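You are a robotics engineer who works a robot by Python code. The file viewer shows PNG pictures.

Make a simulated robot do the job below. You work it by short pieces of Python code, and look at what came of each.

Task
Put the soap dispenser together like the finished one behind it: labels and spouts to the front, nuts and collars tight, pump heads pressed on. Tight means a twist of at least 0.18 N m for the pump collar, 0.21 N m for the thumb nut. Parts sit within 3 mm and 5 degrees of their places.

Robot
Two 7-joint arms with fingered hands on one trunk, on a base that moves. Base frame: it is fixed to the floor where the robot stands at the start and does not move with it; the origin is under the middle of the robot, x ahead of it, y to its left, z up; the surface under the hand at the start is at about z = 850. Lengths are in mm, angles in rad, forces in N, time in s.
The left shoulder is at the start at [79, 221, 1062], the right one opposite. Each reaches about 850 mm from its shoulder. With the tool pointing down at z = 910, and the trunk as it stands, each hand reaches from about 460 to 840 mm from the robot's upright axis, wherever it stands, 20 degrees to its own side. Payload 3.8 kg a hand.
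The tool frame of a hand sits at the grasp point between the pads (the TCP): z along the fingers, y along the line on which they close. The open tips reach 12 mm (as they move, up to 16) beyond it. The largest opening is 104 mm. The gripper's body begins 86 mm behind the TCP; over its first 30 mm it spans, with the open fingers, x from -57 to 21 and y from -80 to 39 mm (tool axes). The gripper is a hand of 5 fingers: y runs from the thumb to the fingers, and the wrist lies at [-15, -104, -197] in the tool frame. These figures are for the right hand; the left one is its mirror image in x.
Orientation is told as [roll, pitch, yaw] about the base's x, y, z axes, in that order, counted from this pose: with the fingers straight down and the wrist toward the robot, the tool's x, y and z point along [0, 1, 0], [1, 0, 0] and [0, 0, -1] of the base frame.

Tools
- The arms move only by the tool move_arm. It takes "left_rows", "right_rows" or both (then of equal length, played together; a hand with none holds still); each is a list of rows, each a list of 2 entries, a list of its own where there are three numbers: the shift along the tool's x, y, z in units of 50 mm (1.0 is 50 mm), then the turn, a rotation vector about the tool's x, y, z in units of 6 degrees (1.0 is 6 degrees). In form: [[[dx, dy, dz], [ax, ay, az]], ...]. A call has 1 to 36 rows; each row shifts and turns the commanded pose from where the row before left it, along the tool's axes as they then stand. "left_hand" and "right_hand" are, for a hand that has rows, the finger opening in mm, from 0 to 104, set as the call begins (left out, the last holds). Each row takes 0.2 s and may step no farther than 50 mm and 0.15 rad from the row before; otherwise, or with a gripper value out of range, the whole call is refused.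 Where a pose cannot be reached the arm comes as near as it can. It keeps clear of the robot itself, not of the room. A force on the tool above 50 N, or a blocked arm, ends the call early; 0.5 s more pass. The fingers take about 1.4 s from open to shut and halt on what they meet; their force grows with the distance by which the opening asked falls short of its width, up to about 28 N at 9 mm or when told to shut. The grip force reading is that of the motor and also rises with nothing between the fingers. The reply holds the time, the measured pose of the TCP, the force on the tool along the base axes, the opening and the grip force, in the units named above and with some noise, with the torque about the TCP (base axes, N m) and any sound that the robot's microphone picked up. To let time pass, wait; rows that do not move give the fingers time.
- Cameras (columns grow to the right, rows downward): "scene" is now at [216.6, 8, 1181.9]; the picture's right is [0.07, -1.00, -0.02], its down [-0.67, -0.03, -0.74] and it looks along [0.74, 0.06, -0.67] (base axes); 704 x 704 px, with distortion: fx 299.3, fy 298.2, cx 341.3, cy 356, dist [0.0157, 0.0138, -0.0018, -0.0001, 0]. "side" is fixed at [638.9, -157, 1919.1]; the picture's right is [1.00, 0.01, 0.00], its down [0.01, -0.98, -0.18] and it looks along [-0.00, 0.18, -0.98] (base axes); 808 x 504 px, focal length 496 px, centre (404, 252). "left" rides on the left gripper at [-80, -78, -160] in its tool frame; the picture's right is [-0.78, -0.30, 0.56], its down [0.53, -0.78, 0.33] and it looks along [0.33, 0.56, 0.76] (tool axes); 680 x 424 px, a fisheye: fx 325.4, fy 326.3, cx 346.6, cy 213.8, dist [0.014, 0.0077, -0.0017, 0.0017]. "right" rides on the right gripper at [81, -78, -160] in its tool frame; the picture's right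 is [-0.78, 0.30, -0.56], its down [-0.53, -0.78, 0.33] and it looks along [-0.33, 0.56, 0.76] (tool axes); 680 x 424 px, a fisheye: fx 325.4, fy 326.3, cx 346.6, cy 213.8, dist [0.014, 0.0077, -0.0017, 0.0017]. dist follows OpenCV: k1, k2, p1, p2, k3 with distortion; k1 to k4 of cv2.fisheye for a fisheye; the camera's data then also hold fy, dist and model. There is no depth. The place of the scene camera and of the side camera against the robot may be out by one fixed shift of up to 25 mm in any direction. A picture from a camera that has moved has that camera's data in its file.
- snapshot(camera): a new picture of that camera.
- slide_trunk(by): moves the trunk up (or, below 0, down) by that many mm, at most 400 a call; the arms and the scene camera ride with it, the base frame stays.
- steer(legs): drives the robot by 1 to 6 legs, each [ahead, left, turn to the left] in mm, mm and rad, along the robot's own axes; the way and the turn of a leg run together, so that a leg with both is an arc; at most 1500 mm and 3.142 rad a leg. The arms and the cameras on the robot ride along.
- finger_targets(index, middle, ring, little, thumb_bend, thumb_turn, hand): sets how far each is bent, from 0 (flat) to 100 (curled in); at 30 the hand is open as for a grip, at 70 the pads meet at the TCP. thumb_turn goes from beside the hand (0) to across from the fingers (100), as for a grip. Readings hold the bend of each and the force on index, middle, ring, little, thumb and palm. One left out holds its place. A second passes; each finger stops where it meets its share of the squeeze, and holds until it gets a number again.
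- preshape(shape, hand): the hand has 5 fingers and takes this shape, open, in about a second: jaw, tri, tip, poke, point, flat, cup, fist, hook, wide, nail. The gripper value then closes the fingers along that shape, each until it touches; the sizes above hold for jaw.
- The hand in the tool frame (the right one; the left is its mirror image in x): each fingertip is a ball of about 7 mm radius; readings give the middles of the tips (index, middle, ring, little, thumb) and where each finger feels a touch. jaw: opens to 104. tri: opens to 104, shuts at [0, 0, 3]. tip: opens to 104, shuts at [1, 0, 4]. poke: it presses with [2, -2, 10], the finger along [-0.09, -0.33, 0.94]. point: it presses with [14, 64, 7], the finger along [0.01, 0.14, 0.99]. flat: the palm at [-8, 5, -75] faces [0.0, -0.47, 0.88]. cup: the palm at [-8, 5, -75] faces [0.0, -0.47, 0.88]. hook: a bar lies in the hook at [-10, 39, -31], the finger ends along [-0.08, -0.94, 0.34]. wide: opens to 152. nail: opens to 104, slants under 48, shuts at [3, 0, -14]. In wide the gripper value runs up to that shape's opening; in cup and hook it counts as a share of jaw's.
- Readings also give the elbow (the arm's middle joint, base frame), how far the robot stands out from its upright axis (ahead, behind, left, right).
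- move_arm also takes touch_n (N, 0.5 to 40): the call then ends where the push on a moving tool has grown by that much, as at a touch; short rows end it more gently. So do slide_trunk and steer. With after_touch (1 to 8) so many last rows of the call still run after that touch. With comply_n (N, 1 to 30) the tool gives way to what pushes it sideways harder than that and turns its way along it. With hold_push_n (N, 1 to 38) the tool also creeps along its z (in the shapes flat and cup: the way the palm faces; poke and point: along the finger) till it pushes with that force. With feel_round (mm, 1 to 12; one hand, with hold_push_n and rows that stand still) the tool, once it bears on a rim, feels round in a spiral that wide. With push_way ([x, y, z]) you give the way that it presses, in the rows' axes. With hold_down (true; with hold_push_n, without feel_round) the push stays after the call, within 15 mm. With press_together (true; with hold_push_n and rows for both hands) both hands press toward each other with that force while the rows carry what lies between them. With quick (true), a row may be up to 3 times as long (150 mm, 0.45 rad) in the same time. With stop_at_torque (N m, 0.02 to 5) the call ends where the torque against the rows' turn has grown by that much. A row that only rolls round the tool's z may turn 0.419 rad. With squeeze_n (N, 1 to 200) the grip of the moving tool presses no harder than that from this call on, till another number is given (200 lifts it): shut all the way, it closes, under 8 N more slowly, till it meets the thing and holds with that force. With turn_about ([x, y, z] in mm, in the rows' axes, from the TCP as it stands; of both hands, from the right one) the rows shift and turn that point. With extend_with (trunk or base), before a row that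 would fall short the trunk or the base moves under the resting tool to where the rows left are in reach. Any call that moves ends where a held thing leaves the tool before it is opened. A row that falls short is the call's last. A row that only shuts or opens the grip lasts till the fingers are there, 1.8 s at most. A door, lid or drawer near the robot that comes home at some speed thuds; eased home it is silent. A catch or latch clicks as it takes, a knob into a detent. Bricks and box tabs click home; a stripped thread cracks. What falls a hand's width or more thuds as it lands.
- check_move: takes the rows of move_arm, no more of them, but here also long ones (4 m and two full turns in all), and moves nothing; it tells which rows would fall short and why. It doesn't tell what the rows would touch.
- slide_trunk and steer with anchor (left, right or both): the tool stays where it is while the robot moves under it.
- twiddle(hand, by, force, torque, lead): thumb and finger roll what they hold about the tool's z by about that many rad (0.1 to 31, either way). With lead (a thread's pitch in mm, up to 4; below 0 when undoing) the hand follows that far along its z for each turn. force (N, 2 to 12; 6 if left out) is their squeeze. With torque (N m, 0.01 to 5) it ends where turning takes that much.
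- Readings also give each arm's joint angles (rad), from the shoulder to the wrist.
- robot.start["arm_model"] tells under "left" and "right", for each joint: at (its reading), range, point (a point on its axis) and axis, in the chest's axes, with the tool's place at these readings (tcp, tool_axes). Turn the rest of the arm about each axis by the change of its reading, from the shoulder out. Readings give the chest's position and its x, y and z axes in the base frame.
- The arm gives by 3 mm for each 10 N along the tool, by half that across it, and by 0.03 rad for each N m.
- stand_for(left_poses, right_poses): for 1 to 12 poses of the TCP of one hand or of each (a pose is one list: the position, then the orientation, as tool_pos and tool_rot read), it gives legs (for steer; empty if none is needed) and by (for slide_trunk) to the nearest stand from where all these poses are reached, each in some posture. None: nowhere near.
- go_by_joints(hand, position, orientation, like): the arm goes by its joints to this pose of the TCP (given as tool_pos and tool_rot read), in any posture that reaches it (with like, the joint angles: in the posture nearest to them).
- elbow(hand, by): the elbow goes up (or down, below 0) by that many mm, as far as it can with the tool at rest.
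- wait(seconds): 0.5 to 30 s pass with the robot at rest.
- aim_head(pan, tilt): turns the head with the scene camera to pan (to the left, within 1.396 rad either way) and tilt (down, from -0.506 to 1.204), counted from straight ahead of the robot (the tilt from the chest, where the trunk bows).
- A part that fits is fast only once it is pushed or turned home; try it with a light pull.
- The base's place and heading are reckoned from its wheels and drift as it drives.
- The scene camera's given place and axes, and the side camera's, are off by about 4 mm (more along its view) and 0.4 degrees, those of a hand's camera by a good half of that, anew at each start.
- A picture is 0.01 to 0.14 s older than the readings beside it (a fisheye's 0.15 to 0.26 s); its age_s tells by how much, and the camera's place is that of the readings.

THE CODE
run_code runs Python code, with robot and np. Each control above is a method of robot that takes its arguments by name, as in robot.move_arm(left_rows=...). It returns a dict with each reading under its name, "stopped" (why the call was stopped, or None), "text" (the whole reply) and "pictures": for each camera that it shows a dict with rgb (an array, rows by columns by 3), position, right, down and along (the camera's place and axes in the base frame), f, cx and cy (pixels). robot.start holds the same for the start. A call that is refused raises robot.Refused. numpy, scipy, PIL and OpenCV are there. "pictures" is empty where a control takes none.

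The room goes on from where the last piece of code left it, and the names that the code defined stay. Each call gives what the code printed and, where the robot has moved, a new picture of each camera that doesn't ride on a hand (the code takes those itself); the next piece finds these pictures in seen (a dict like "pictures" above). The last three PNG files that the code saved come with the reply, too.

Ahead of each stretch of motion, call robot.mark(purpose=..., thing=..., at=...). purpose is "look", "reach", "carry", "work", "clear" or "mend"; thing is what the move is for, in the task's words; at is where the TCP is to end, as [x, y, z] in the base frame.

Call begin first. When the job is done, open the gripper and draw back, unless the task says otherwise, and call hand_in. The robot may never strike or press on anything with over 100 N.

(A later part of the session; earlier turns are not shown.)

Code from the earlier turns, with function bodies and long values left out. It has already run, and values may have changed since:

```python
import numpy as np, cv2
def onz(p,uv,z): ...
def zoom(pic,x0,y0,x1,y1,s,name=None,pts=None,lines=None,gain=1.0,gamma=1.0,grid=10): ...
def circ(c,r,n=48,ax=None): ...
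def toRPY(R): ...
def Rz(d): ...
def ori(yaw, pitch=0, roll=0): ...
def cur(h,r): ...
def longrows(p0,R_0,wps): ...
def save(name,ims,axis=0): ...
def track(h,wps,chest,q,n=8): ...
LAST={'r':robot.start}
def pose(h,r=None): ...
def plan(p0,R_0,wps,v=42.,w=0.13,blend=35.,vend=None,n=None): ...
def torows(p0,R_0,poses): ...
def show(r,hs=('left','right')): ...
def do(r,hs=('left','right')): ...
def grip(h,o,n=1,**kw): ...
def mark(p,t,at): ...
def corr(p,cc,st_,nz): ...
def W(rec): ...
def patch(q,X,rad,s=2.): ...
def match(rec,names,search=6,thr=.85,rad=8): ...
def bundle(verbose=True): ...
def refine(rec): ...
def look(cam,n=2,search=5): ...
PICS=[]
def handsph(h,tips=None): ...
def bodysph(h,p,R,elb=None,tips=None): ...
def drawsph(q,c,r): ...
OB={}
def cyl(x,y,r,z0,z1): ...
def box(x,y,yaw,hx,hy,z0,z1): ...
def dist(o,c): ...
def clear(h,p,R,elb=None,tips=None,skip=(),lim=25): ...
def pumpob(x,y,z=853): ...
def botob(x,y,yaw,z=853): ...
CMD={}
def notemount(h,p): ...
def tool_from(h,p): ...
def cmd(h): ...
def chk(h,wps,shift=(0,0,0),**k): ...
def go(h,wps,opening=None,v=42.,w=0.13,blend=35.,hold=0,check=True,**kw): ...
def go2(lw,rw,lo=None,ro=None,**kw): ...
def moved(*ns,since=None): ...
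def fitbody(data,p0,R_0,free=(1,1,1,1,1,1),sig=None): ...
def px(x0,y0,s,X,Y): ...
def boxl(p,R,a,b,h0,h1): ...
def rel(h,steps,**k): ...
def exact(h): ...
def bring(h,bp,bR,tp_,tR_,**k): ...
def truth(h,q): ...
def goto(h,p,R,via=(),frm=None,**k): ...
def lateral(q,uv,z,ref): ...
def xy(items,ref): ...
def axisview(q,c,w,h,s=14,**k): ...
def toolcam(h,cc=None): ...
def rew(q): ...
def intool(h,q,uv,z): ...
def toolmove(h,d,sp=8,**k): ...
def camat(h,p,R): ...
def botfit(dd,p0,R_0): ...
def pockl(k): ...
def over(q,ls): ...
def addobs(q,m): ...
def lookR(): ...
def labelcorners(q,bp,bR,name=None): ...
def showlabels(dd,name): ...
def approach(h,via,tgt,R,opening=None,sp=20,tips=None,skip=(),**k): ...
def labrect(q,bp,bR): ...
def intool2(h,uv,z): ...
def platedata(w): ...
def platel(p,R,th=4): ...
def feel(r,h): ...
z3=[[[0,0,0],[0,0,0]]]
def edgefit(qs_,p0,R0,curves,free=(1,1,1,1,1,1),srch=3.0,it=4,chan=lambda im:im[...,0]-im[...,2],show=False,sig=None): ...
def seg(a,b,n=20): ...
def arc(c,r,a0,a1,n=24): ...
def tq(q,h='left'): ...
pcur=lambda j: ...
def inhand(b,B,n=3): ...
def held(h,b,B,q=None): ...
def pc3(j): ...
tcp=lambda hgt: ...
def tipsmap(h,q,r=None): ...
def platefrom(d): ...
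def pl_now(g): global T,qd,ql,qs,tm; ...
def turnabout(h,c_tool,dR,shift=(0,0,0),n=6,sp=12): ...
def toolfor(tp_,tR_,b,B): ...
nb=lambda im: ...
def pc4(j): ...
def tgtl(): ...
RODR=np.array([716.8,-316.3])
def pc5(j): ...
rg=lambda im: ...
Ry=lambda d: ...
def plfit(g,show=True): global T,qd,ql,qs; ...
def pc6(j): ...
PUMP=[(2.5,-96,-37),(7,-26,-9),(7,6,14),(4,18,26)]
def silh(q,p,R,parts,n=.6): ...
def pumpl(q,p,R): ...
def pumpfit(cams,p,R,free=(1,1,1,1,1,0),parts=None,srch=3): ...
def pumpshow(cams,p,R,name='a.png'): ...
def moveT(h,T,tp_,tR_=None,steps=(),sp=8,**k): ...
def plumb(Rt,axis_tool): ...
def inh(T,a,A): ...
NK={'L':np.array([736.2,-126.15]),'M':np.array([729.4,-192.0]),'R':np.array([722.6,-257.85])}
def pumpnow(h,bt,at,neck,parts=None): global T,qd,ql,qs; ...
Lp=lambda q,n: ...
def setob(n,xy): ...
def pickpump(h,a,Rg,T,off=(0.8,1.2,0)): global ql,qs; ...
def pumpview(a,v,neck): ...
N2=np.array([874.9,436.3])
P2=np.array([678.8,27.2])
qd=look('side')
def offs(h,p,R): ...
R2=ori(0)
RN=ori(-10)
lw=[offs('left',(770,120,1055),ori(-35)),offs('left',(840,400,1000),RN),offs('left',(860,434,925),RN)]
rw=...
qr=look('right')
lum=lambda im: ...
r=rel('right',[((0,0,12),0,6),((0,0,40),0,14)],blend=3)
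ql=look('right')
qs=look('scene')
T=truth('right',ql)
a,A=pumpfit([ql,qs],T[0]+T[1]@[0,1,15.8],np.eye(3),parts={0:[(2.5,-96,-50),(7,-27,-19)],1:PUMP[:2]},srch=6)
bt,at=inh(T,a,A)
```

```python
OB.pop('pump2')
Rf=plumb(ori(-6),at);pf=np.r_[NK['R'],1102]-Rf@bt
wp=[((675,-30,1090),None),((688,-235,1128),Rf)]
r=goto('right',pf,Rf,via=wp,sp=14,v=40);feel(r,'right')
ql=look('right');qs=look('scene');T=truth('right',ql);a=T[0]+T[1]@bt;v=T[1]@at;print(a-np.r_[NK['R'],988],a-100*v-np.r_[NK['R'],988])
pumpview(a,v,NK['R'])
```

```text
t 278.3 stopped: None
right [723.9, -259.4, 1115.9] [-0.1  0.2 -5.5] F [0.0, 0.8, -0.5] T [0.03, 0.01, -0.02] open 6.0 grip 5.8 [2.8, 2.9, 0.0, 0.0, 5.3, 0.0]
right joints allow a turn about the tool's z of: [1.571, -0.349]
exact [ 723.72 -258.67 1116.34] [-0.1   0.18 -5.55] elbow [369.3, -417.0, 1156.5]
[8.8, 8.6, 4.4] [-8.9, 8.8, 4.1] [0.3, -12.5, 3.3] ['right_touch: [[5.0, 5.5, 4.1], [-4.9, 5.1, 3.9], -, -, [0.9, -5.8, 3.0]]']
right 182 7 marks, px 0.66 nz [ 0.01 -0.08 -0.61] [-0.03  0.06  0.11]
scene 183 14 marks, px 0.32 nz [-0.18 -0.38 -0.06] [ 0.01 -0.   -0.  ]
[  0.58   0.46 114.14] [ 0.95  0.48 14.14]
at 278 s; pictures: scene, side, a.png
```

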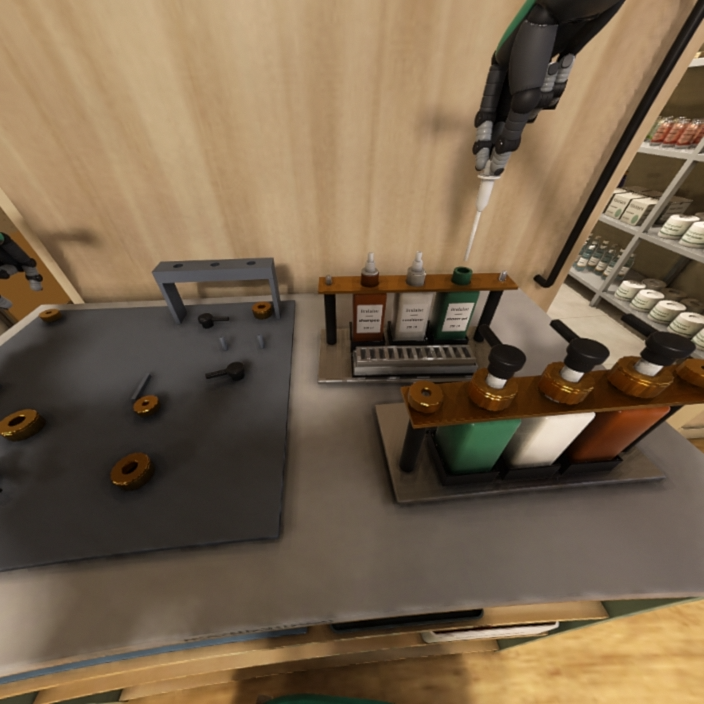

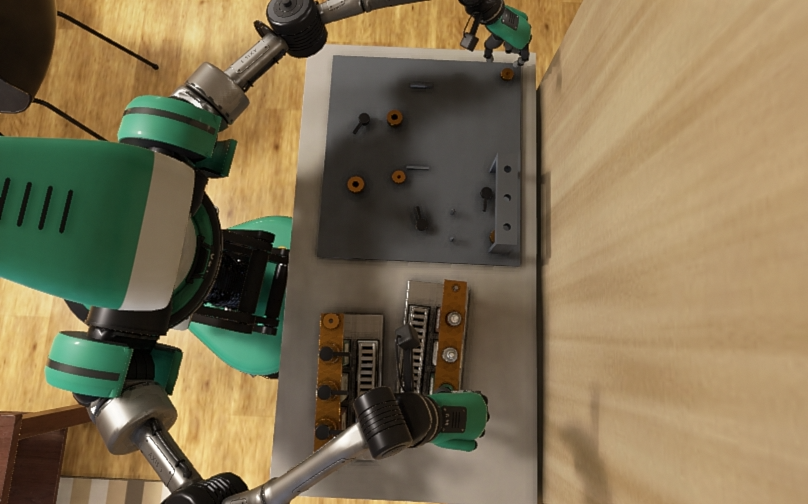

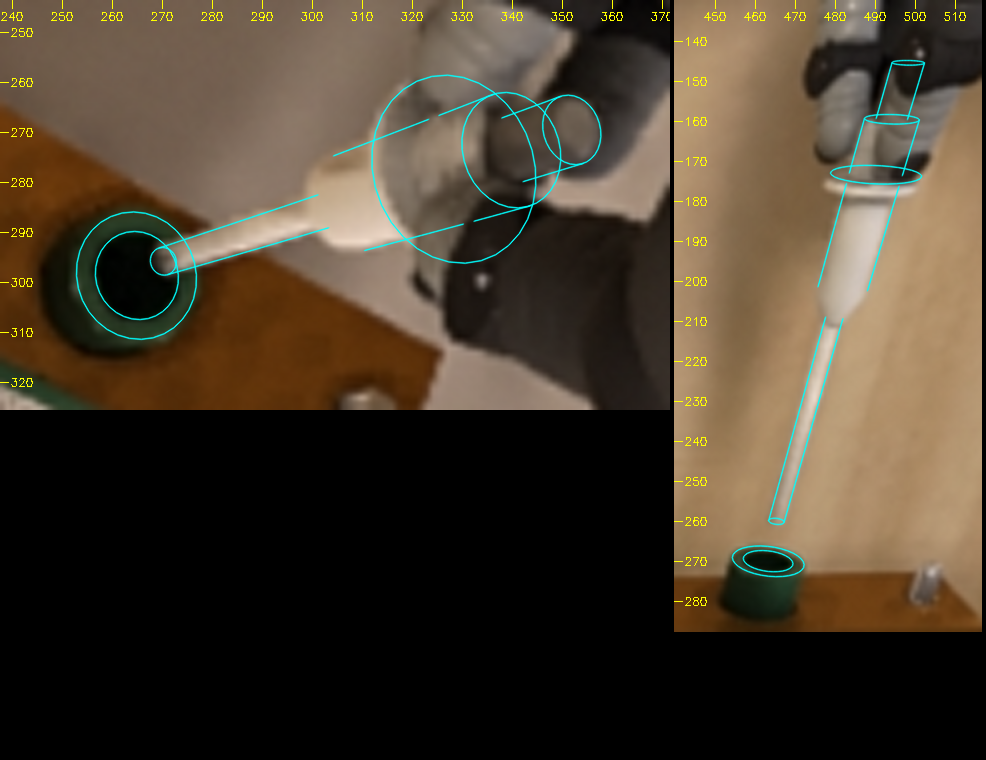

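```python
d=np.array([-1.2,-.3,0]);h0=a[2]-988
r=rel('right',[(d+[0,0,-10],0,8),(d+[0,0,-(h0-42)],0,14)],blend=3)
r=rel('right',[((0,0,-32),0,6),((0,0,-46),0,2.5)],touch_n=3,blend=1);feel(r,'right')
ql=look('right');qs=look('scene');T=truth('right',ql);a=T[0]+T[1]@bt;print(a-np.r_[NK['R'],988])
pumpview(np.r_[NK['R'],988],np.array([0,1e-6,1.]),NK['R'])
```

```text
t 280.5 stopped: None
right [721.6, -261.2, 1043.8] [-0.1  0.2 -5.5] F [0.1, -0.6, 0.1] T [0.03, 0.0, 0.01] open 6.0 grip 6.3 [3.0, 2.9, 0.1, 0.0, 5.2, 0.1]
right joints allow a turn about the tool's z of: [1.745, -0.349]
exact [ 721.01 -260.88 1044.35] [-0.12  0.18 -5.57] elbow [360.2, -438.1, 1126.7]
t 283.8 stopped: stopped in row 13 (right hand): the force on the tool changed by as much as was asked; the commanded pose now lies on the row's line, as far along as the tool got
right [722.3, -258.6, 1002.1] [-0.1  0.1 -5.5] F [-0.8, -0.3, 0.9] T [0.0, 0.0, -0.01] open 6.4 grip 6.1 [3.5, 3.6, 0.0, 0.0, 5.9, 0.0]
right joints allow a turn about the tool's z of: [1.92, -0.349] | stopped in row 13 (right hand): the force on the tool changed by as much as was asked; the commanded pose now lies on the row's line, as far along as the tool got
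exact [ 722.11 -258.44 1002.03] [-0.12  0.15 -5.55] elbow [358.1, -447.3, 1110.4]
[8.8, 8.6, 4.4] [-8.9, 8.8, 4.1] [-0.2, -11.2, 2.5] ['right_touch: [[5.2, 6.0, 4.3], [-4.9, 6.1, 4.3], -, -, [0.9, -5.8, 2.7]]']
right 184 5 marks, px 0.61 nz [ 0.03 -0.14  0.16] [ 0.   -0.02 -0.  ]
scene 185 15 marks, px 0.34 nz [-0.29 -0.14 -0.41] [ 0.01 -0.04 -0.02]
[-0.97  0.01  0.14]
at 284 s; pictures: scene, side, a.png
```

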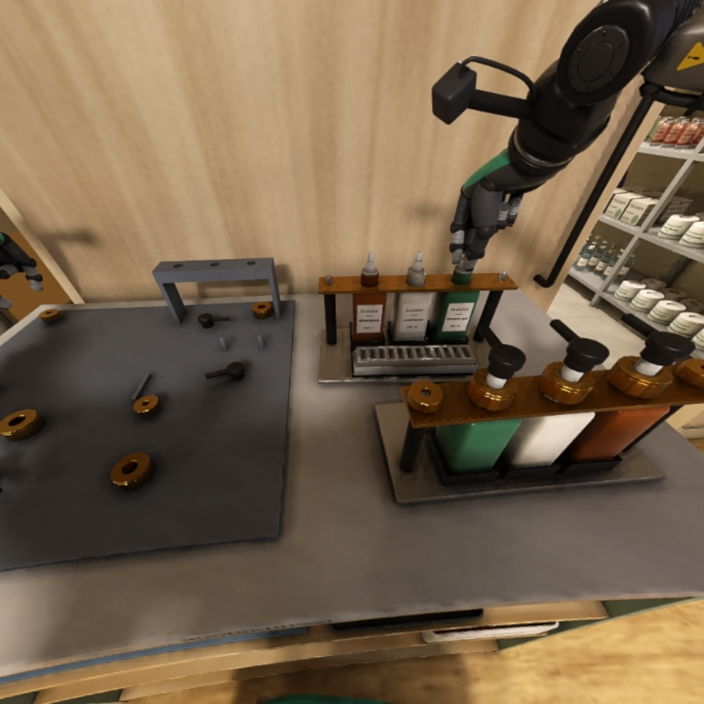

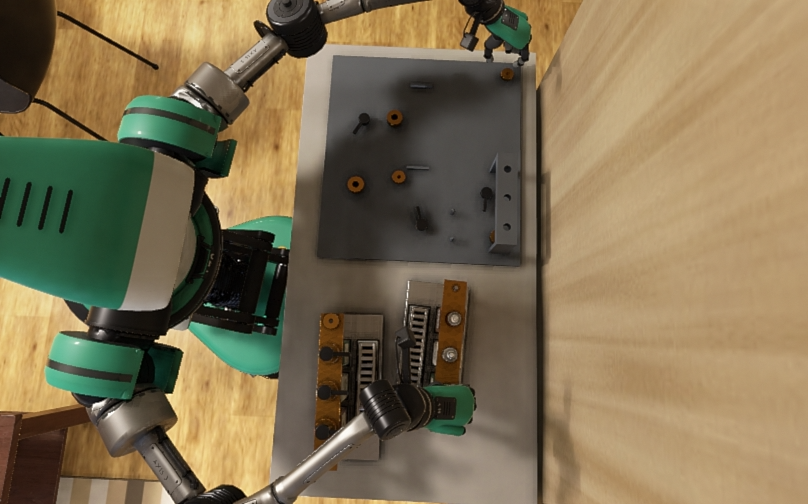

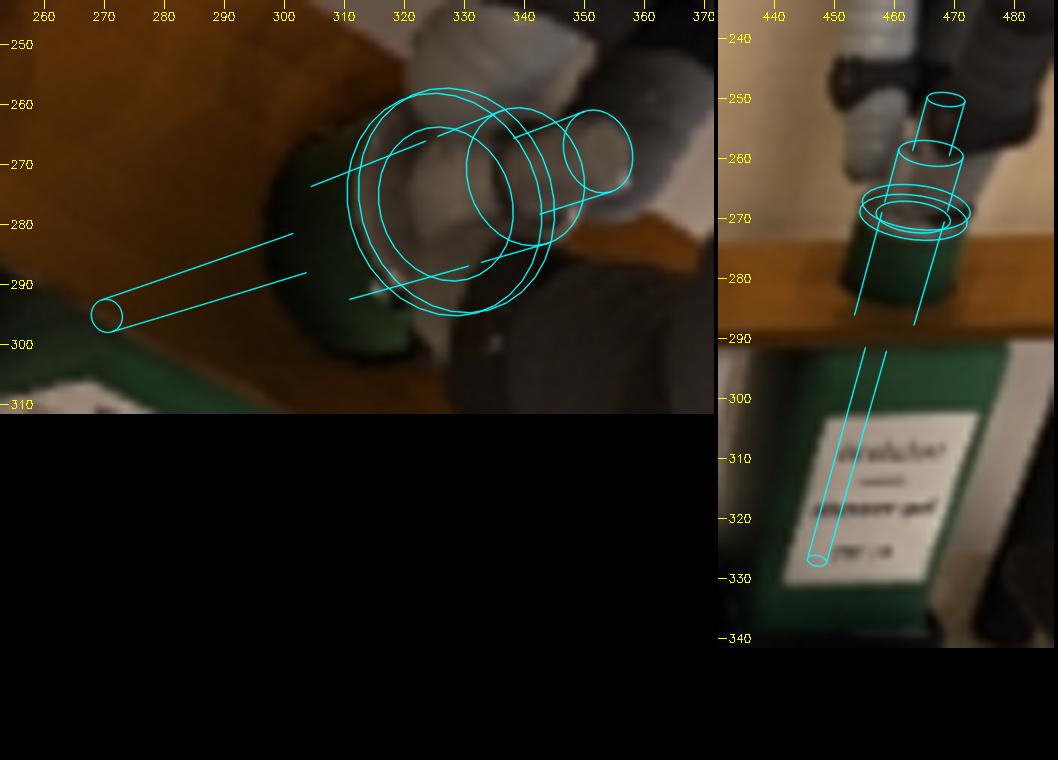

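```python
setob('pR',NK['R'])
mark('clear','pump',(722,-258,1052))
r=rel('right',[((0,0,12),0,6),((0,0,50),0,16)],opening=26,blend=3)
r=do(robot.preshape(shape='tip',hand='right'),('right',))
qs=look('scene');ql=look('left')
N1=np.array([629.7,187.3])
ims=[axisview(qs,np.r_[N1,868],50,50,12,gamma=.6),axisview(qs,np.r_[N2,868],50,50,12,gamma=.6),axisview(qs,(535.5,168,868),50,50,12,gamma=.6)]
ims2=[axisview(W(PICS[91]),np.r_[N1,868],50,50,12,gamma=.6),axisview(qs,(509.3,-133.2,980),50,50,12,gamma=.6),axisview(W(PICS[108]),(618.2,326.4,868),50,50,12,gamma=.6)]
save('a.png',[np.concatenate([np.array(x) for x in ims],1),np.concatenate([np.array(x) for x in ims2],1)])
save('b.png',[zoom(qs,380,330,704,430,5,gamma=.7)])
for yw in (20,10,0): print(yw,chk('right',[((700,-100,1060),ori(0)),((635,170,960),ori(yw)),(np.r_[N1,873],ori(yw))]))
```

```text
t 285.5 stopped: None
right [722.7, -258.7, 1053.2] [-0.1  0.2 -5.5] F [-0.6, 0.0, -0.3] T [-0.03, -0.02, -0.02] open 24.9 grip 0.1 [0.0, 0.1, 0.0, 0.0, 0.1, 0.1]
right joints allow a turn about the tool's z of: [1.745, -0.349]
exact [ 722.67 -258.43 1052.5 ] [-0.11  0.17 -5.58] elbow [364.1, -433.6, 1132.8]
t 286.4 stopped: None
right [723.1, -258.6, 1053.7] [-0.1  0.2 -5.5] F [0.5, 0.0, -0.4] T [0.02, -0.01, 0.02] open 92.9 grip 0.0 [0.1, 0.0, 0.0, 0.0, 0.1, 0.0]
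scene 186 14 marks, px 0.28 nz [-0.34 -0.16  0.07] [ 0.02  0.01 -0.04]
left 187 1 marks, px -1.00 nz [0. 0. 0.] [0. 0. 0.]
right = [ 0.63 -0.77  0.  ]
right = [ 0.67 -0.74  0.  ]
right = [ 0.75 -0.67  0.  ]
right = [-0.99 -0.14  0.  ]
right = [-0.48 -0.88  0.  ]
right = [-1.   -0.09  0.  ]
20 every row is in reach | 
10 every row is in reach | 
0 every row is in reach |
at 290 s; pictures: scene, side, a.png, b.png
```

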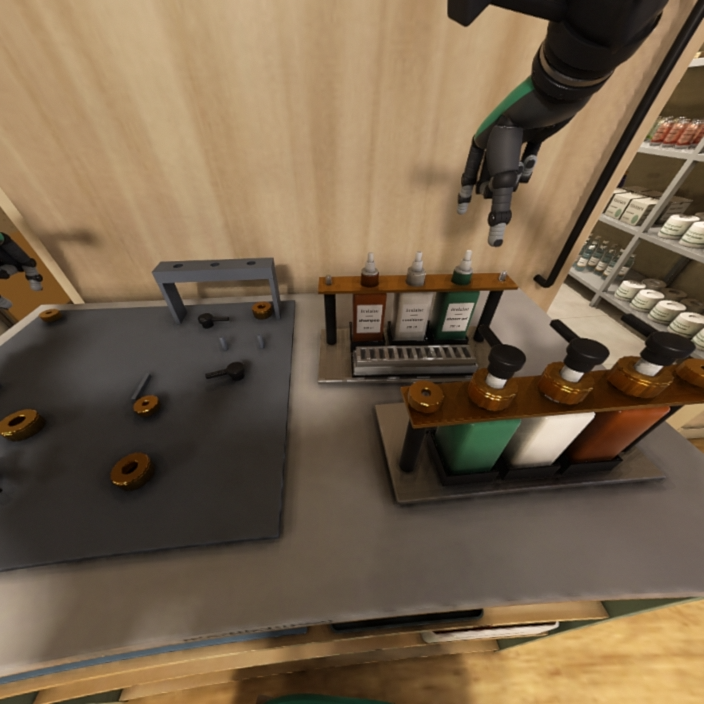

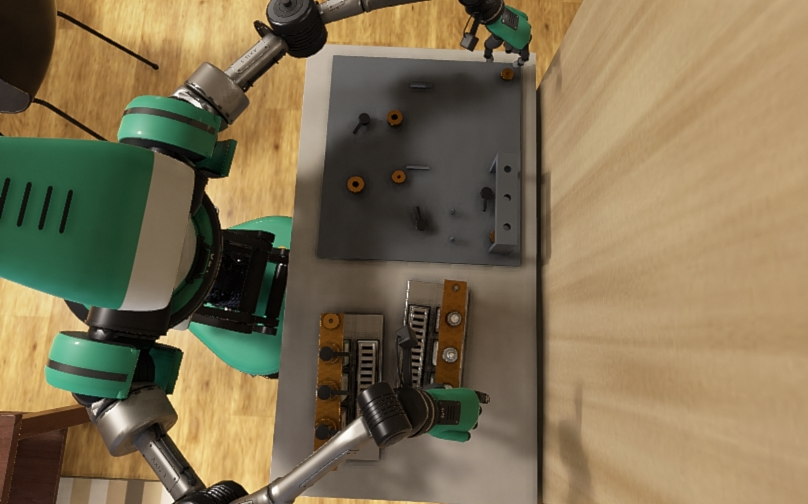

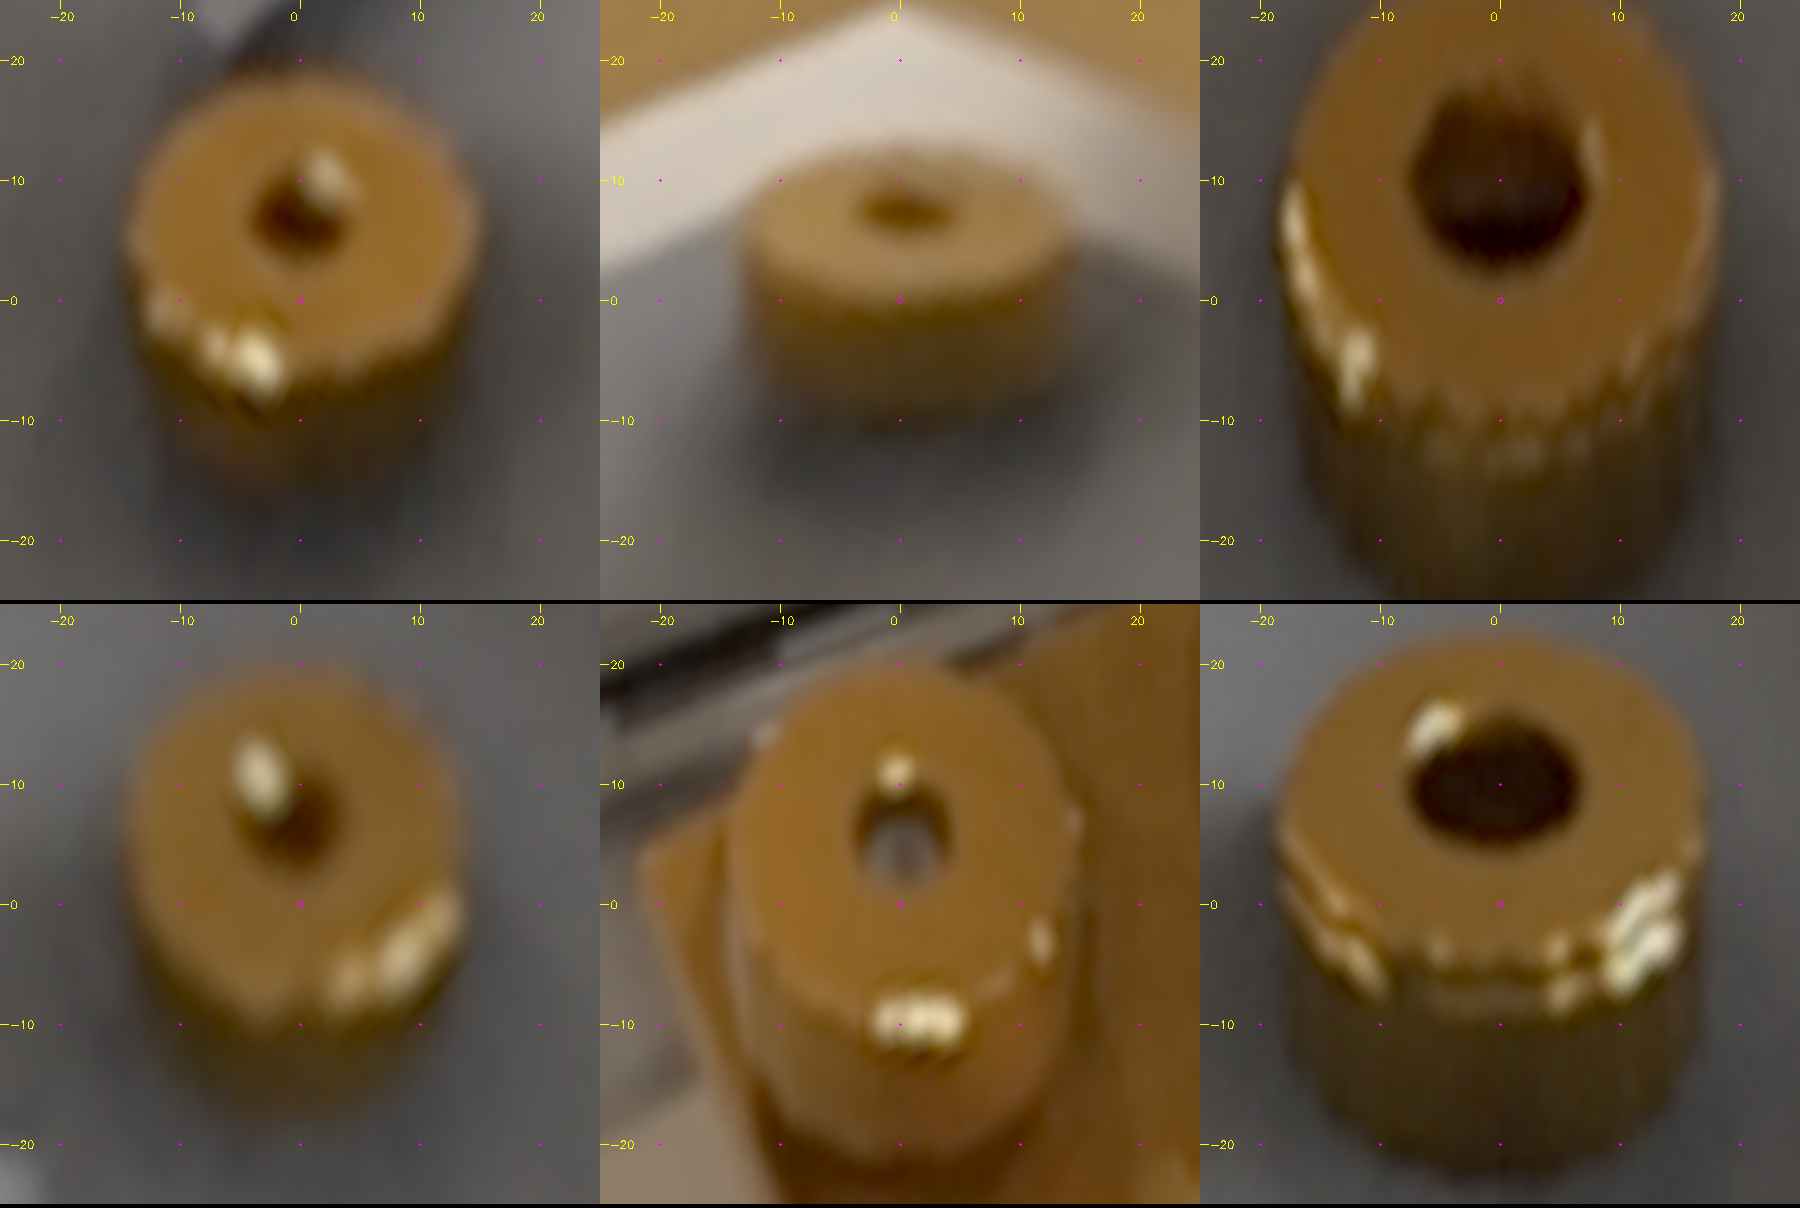

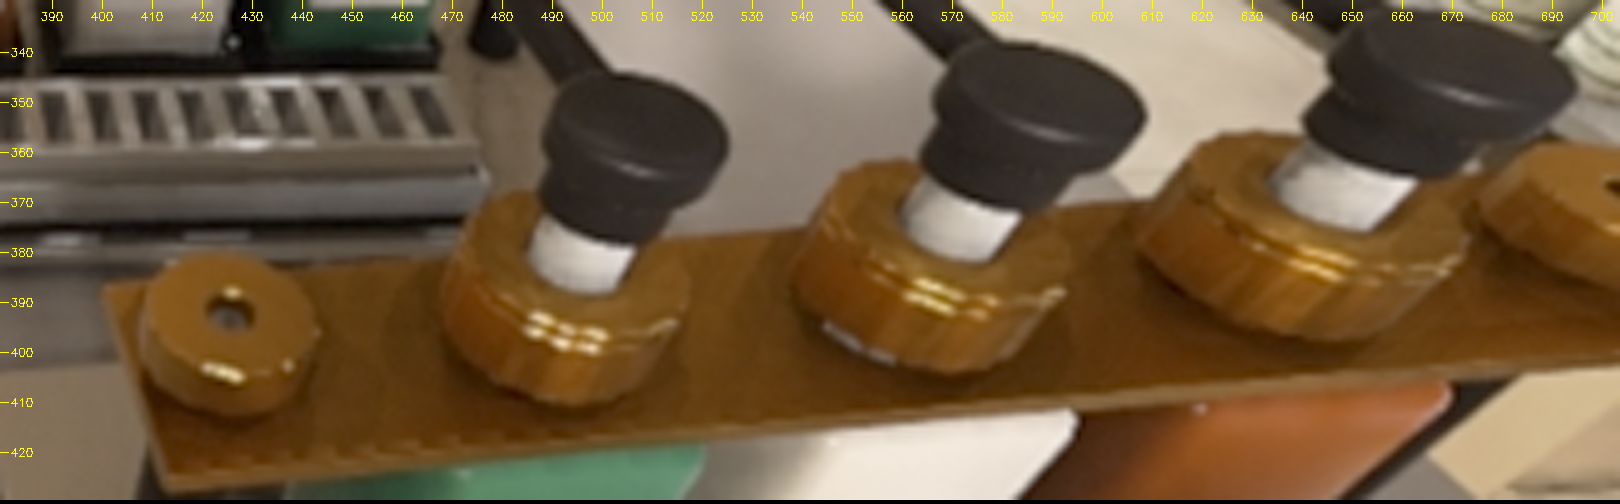

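```python
def discfit(q,c,rad,a0=0,a1=360,free=(1,1,0,0,0,0),hole=None,chan=None,srch=3):
    """top rim of an upright disc; angles count from the picture-side tangent (0..180 is the far side)"""
    qq=q if isinstance(q,list) else [q]
    def cv(j):
        d=np.array(c,float)-qq[j]['position'];az=np.degrees(np.arctan2(d[1],d[0]))-90
        return [arc((0,0,0),rad,az+a0,az+a1,40)]+([arc((0,0,0),hole,az+180,az+360,14)] if hole else [])
    return edgefit(qq,c,np.eye(3),cv,free=free,chan=chan or rg,srch=srch,it=5)[0]
ql=look('left');T=truth('left',ql)
n2=discfit(ql,np.r_[N2,875.2],14,-10,190,hole=4);print(T[0],n2)
save('a.png',[zoom(ql,340,230,420,300,10,lines=over(ql,[circ(n2,14),circ(n2,4)]))])
RN1=ori(12);dl=T[0]-exact('left')[0]
tl=n2+[0,0,-1.7]-RN@[-.2,-.7,0]-dl
lw=[offs('left',tl+[-2,0,26],RN),offs('left',tl+[0,0,9],RN)]
rw=[offs('right',(700,-150,1066),ori(0)),offs('right',(640,150,1010),RN1),offs('right',np.r_[N1,918],RN1)]
mark('reach','thumb nut',np.r_[N1,873.5])
r=go2(lw,rw,lo=42,ro=42)
ql=look('left');qr=look('right');qs=look('scene');TL=truth('left',ql);TR=truth('right',qr)
n2=discfit(ql,n2,14,-10,190,hole=4);n1=discfit([qr],np.r_[N1,875.2],14,-10,190,hole=4)
print('left: nut in tool',TL[1].T@(n2-TL[0]),'right:',TR[1].T@(n1-TR[0]));feel(r,'left');feel(r,'right')
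save('b.png',[zoom(ql,310,220,410,320,7,lines=over(ql,[circ(n2,14),circ(n2,4)])),zoom(qr,260,230,360,330,7,lines=over(qr,[circ(n1,14),circ(n1,4)]))],1)
```

```text
left 188 1 marks, px -1.00 nz [0. 0. 0.] [0. 0. 0.]
edgefit [873.73 436.21 875.2 ] [0. 0. 0.] n 50 med px 0.1
[855.78 436.03 922.21] [873.73 436.21 875.2 ]
t 296.4 stopped: None
left [874.4, 436.9, 883.4] [  0.    0.1 -10. ] F [-0.6, -0.2, -0.3] T [-0.01, -0.01, 0.02] open 43.1 grip 0.0 [0.0, 0.0, 0.0, 0.0, 0.1, 0.1]
right [629.2, 188.1, 913.6] [ 0.1  0.3 11.7] F [-0.1, 0.4, -0.4] T [0.03, 0.02, -0.02] open 42.1 grip 0.0 [0.0, 0.1, 0.1, 0.0, 0.1, 0.0]
left joints allow a turn about the tool's z of: [0.175, -1.571] | right joints allow a turn about the tool's z of: [0.175, -0.873]
exact [874.92 436.54 884.11] [ -0.01   0.07 -10.  ] elbow [452.8, 405.1, 1055.0]
exact [629.04 188.46 914.1 ] [ 0.12  0.23 11.67] elbow [441.9, -165.3, 1126.8]
left 189 0 marks, px -1.00 nz [0. 0. 0.] [0. 0. 0.]
right 190 2 marks, px 0.90 nz [ 1.61 -0.41 -0.23] [-0.04 -0.05  0.05]
scene 191 10 marks, px 0.44 nz [-0.09 -0.04 -0.03] [ 0.03  0.02 -0.06]
edgefit [875.61 435.77 875.2 ] [0. 0. 0.] n 41 med px 0.17
edgefit [628.25 188.52 875.2 ] [0. 0. 0.] n 54 med px 0.16
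left: nut in tool [-0.38  0.25  9.62] right: [ 0.59 -2.25 39.3 ]
[-0.2, 28.0, 3.6] [8.9, -3.8, -47.0] [-0.2, -29.6, 3.0] []
[0.1, 28.7, 3.9] [-9.0, -4.0, -47.0] [0.1, -29.6, 3.0] []
at 296 s; pictures: scene, side, a.png, b.png
```

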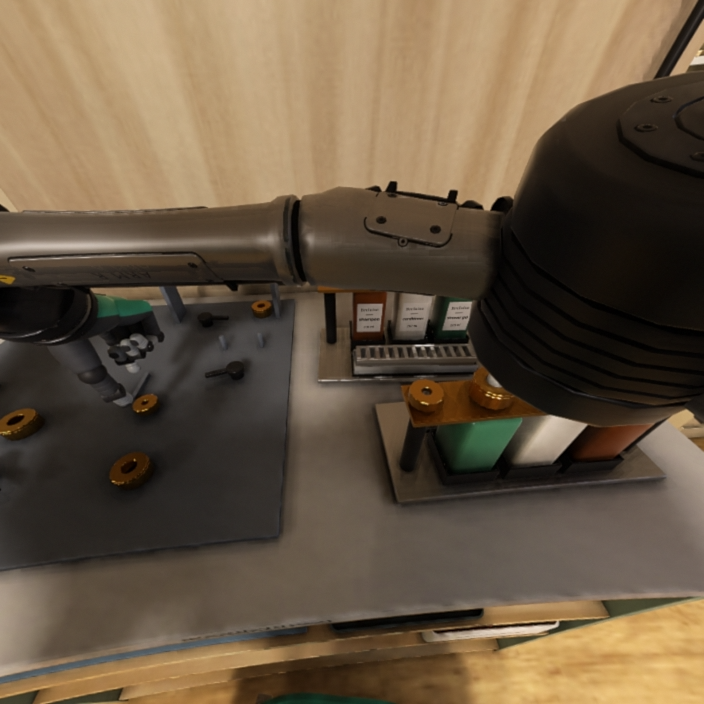

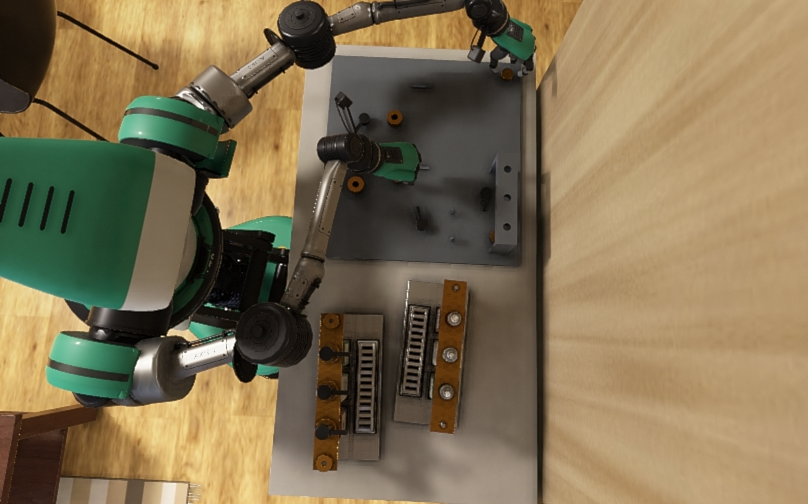

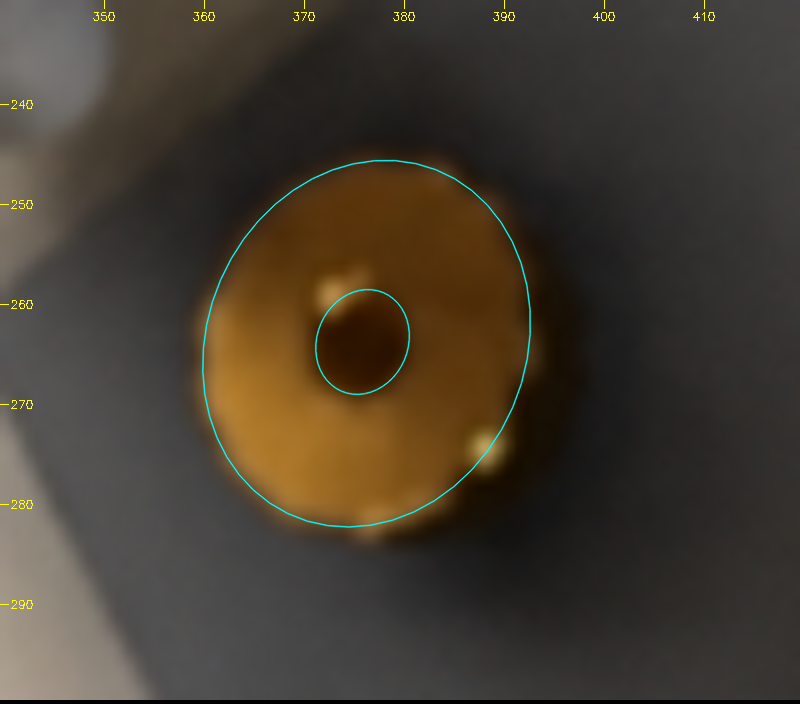

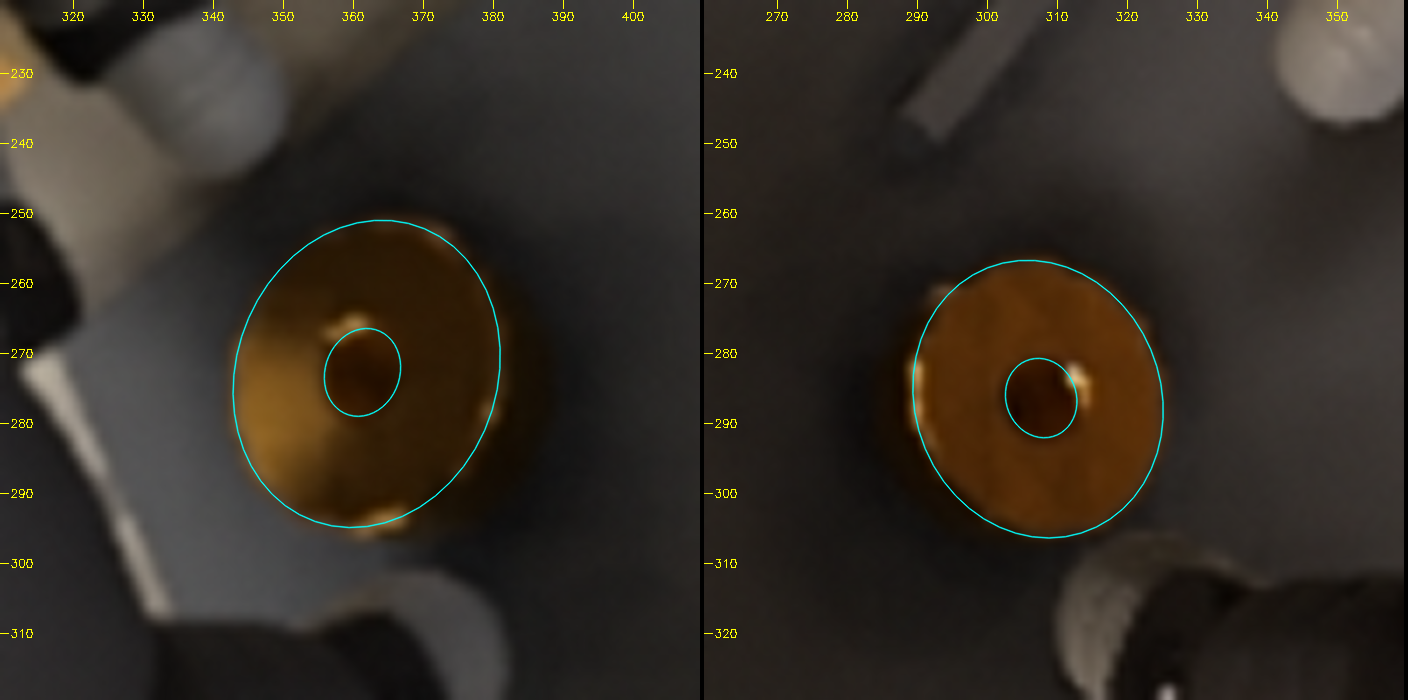

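```python
def relw(h,steps):
    p,R=cmd(h);return [(p+np.array(s[0],float),Rz(s[1])@R if np.isscalar(s[1]) else s[1]@R,s[2]) for s in steps]
eL=TL[1]@(TL[1].T@(n2-TL[0])-[-.2,-.6,-1.6]);eR=TR[1]@(TR[1].T@(n1-TR[0])-[.1,-.4,-1.6])
r=go2(relw('left',[(eL,0,5)]),relw('right',[(eR+[0,0,12],0,12),(eR,0,5)]))
ql=look('left');qr=look('right');TL=truth('left',ql);TR=truth('right',qr)
n2=discfit(ql,TL[0]+TL[1]@[0,0,0]*0+np.r_[n2[:2],875.2]-np.r_[TL[0][:2],0]*0 if False else np.r_[TL[0][:2],875.2],14,-10,190,hole=4);n1=discfit([qr],np.r_[TR[0][:2],875.2],14,-10,190,hole=4)
print('left: nut in tool',TL[1].T@(n2-TL[0]),'right:',TR[1].T@(n1-TR[0]))
save('b.png',[zoom(ql,300,220,400,320,7,lines=over(ql,[circ(n2,14),circ(n2,4)])),zoom(qr,290,220,390,320,7,lines=over(qr,[circ(n1,14),circ(n1,4)]))],1)
```

```text
t 298.3 stopped: None
left [874.4, 437.3, 872.1] [  0.    0.1 -10. ] F [-0.3, 0.2, 0.4] T [0.03, -0.01, 0.03] open 43.1 grip 0.1 [0.1, 0.0, 0.0, 0.0, 0.1, 0.0]
right [629.1, 187.3, 875.2] [ 0.1  0.3 11.6] F [-0.6, 0.4, 0.4] T [-0.01, 0.03, -0.02] open 42.1 grip 0.0 [0.0, 0.1, 0.1, 0.0, 0.0, 0.0]
left joints allow a turn about the tool's z of: [0.175, -1.571] | right joints allow a turn about the tool's z of: [0.175, -0.873]
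exact [874.67 436.07 871.38] [  0.01   0.09 -10.02] elbow [449.7, 405.7, 1048.3]
exact [628.87 186.9  874.96] [ 0.09  0.26 11.59] elbow [447.4, -165.8, 1080.0]
left 192 0 marks, px -1.00 nz [0. 0. 0.] [0. 0. 0.]
right 193 1 marks, px -1.00 nz [0. 0. 0.] [0. 0. 0.]
edgefit [875.18 435.1  875.2 ] [0. 0. 0.] n 41 med px 0.14
edgefit [627.89 185.92 875.2 ] [0. 0. 0.] n 41 med px 0.21
left: nut in tool [ 0.3   0.18 -4.55] right: [-0.42 -0.85 -0.47]
at 298 s; pictures: scene, side, b.png
```

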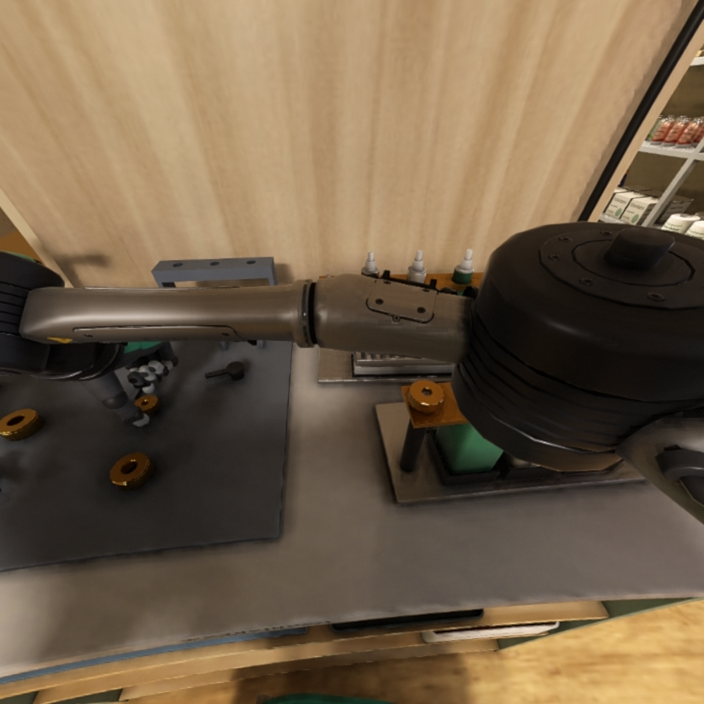

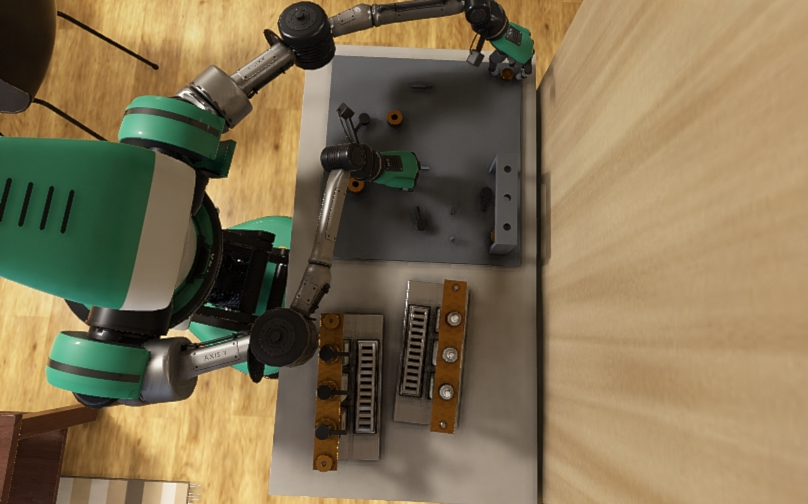

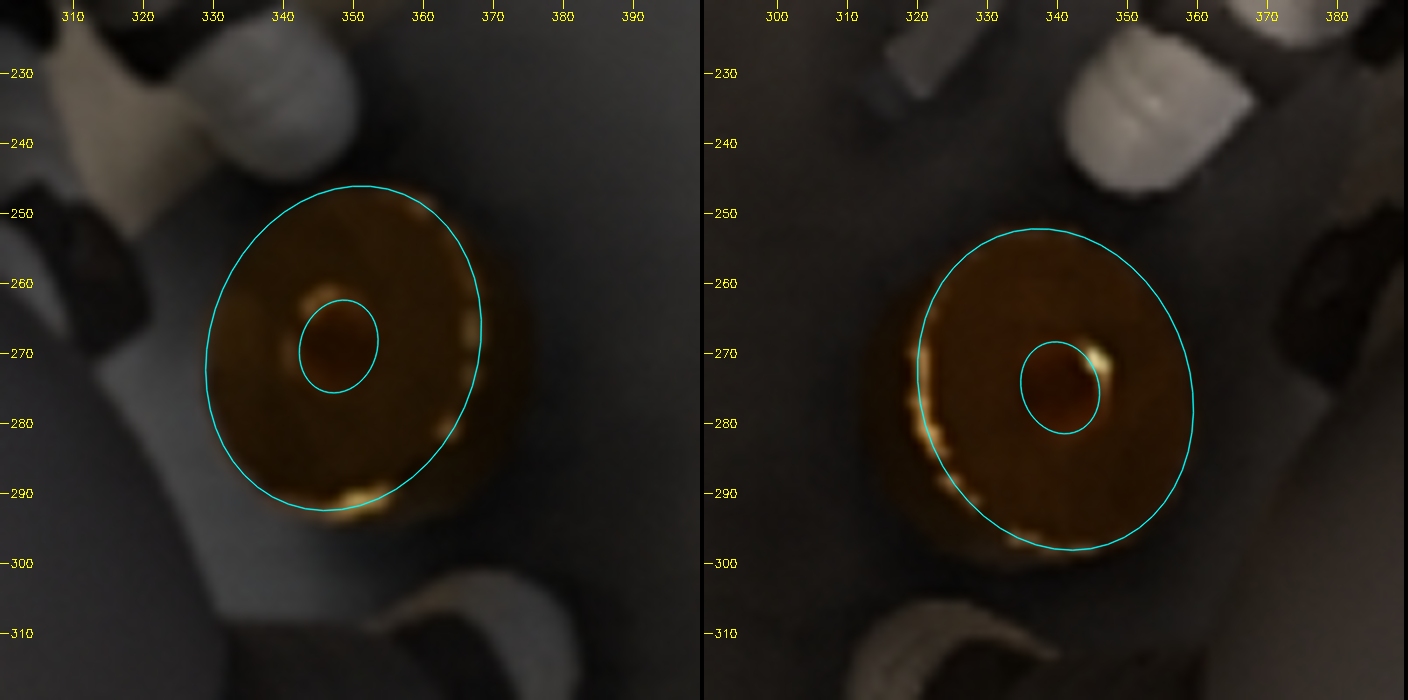

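```python
r=do(robot.move_arm(left_rows=z3,right_rows=z3,left_hand=0,right_hand=0,squeeze_n=7));feel(r,'left');feel(r,'right')
assert 20<r['left_opening']<30 and 20<r['right_opening']<30
moved('nut1','nut2')
mark('carry','thumb nut',np.r_[RODR,995])
r=go2(relw('left',[((0,0,15),0,7),((-25,-10,110),0,25)]),relw('right',[((0,0,15),0,7),((8,-12,125),0,25)]));feel(r,'left');feel(r,'right')
ql=look('left');qr=look('right')
save('b.png',[zoom(ql,300,220,400,320,7,gamma=.7),zoom(qr,290,220,390,320,7,gamma=.7)],1)
```

```text
t 300.0 stopped: None
left [874.1, 437.1, 871.7] [  0.    0.1 -10. ] F [0.0, -0.5, 0.6] T [0.0, -0.02, -0.03] open 23.3 grip 7.0 [6.5, 0.1, 0.0, 0.0, 6.6, 0.0]
right [628.7, 187.4, 874.8] [ 0.1  0.3 11.7] F [0.6, -0.2, -0.1] T [-0.01, 0.0, 0.0] open 24.7 grip 6.9 [6.1, 0.1, 0.0, 0.0, 6.1, 0.0]
left joints allow a turn about the tool's z of: [0.175, -1.571] | right joints allow a turn about the tool's z of: [0.175, -0.873]
[-1.0, 17.9, 3.5] [9.1, -3.4, -52.3] [0.2, -18.7, 2.9] ['left_touch: [[-1.0, 12.9, 2.7], -, -, -, [-0.4, -14.2, 3.4]]']
[-0.3, 18.0, 4.5] [-9.1, -3.9, -54.1] [-0.2, -21.2, 2.6] ['right_touch: [[-0.2, 14.0, 3.8], -, -, -, [1.1, -15.2, 3.3]]']
t 302.8 stopped: None
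left [847.7, 425.9, 983.9] [  0.    0.1 -10. ] F [0.8, -0.5, -1.0] T [0.0, 0.0, -0.03] open 23.2 grip 7.6 [6.6, 0.1, 0.0, 0.0, 6.6, 0.1]
right [637.6, 172.8, 999.7] [ 0.1  0.3 11.7] F [-0.8, 0.2, -0.9] T [-0.02, 0.02, 0.01] open 24.5 grip 7.0 [6.0, 0.1, 0.0, 0.0, 6.1, 0.0]
left joints allow a turn about the tool's z of: [0.349, -1.745] | right joints allow a turn about the tool's z of: [0.349, -0.698]
exact [848.48 424.99 983.79] [  0.01   0.11 -10.05] elbow [434.3, 421.5, 1087.9]
exact [637.1  173.42 999.93] [ 0.13  0.24 11.71] elbow [433.0, -171.0, 1160.9]
[-1.0, 17.9, 3.5] [8.4, -1.5, -58.5] [0.2, -18.7, 2.9] ['left_touch: [[-0.8, 12.8, 4.0], -, -, -, [0.1, -13.6, 3.8]]']
[-0.3, 18.0, 4.5] [-9.0, -2.3, -58.7] [-1.3, -21.0, 3.6] ['right_touch: [[-0.9, 12.6, 3.9], -, -, -, [1.1, -14.7, 3.4]]']
left 194 1 marks, px -1.00 nz [0. 0. 0.] [0. 0. 0.]
right 195 3 marks, px 0.31 nz [ 1.11 -0.8  -1.02] [-0.01  0.02  0.02]
at 303 s; pictures: scene, side, b.png
```

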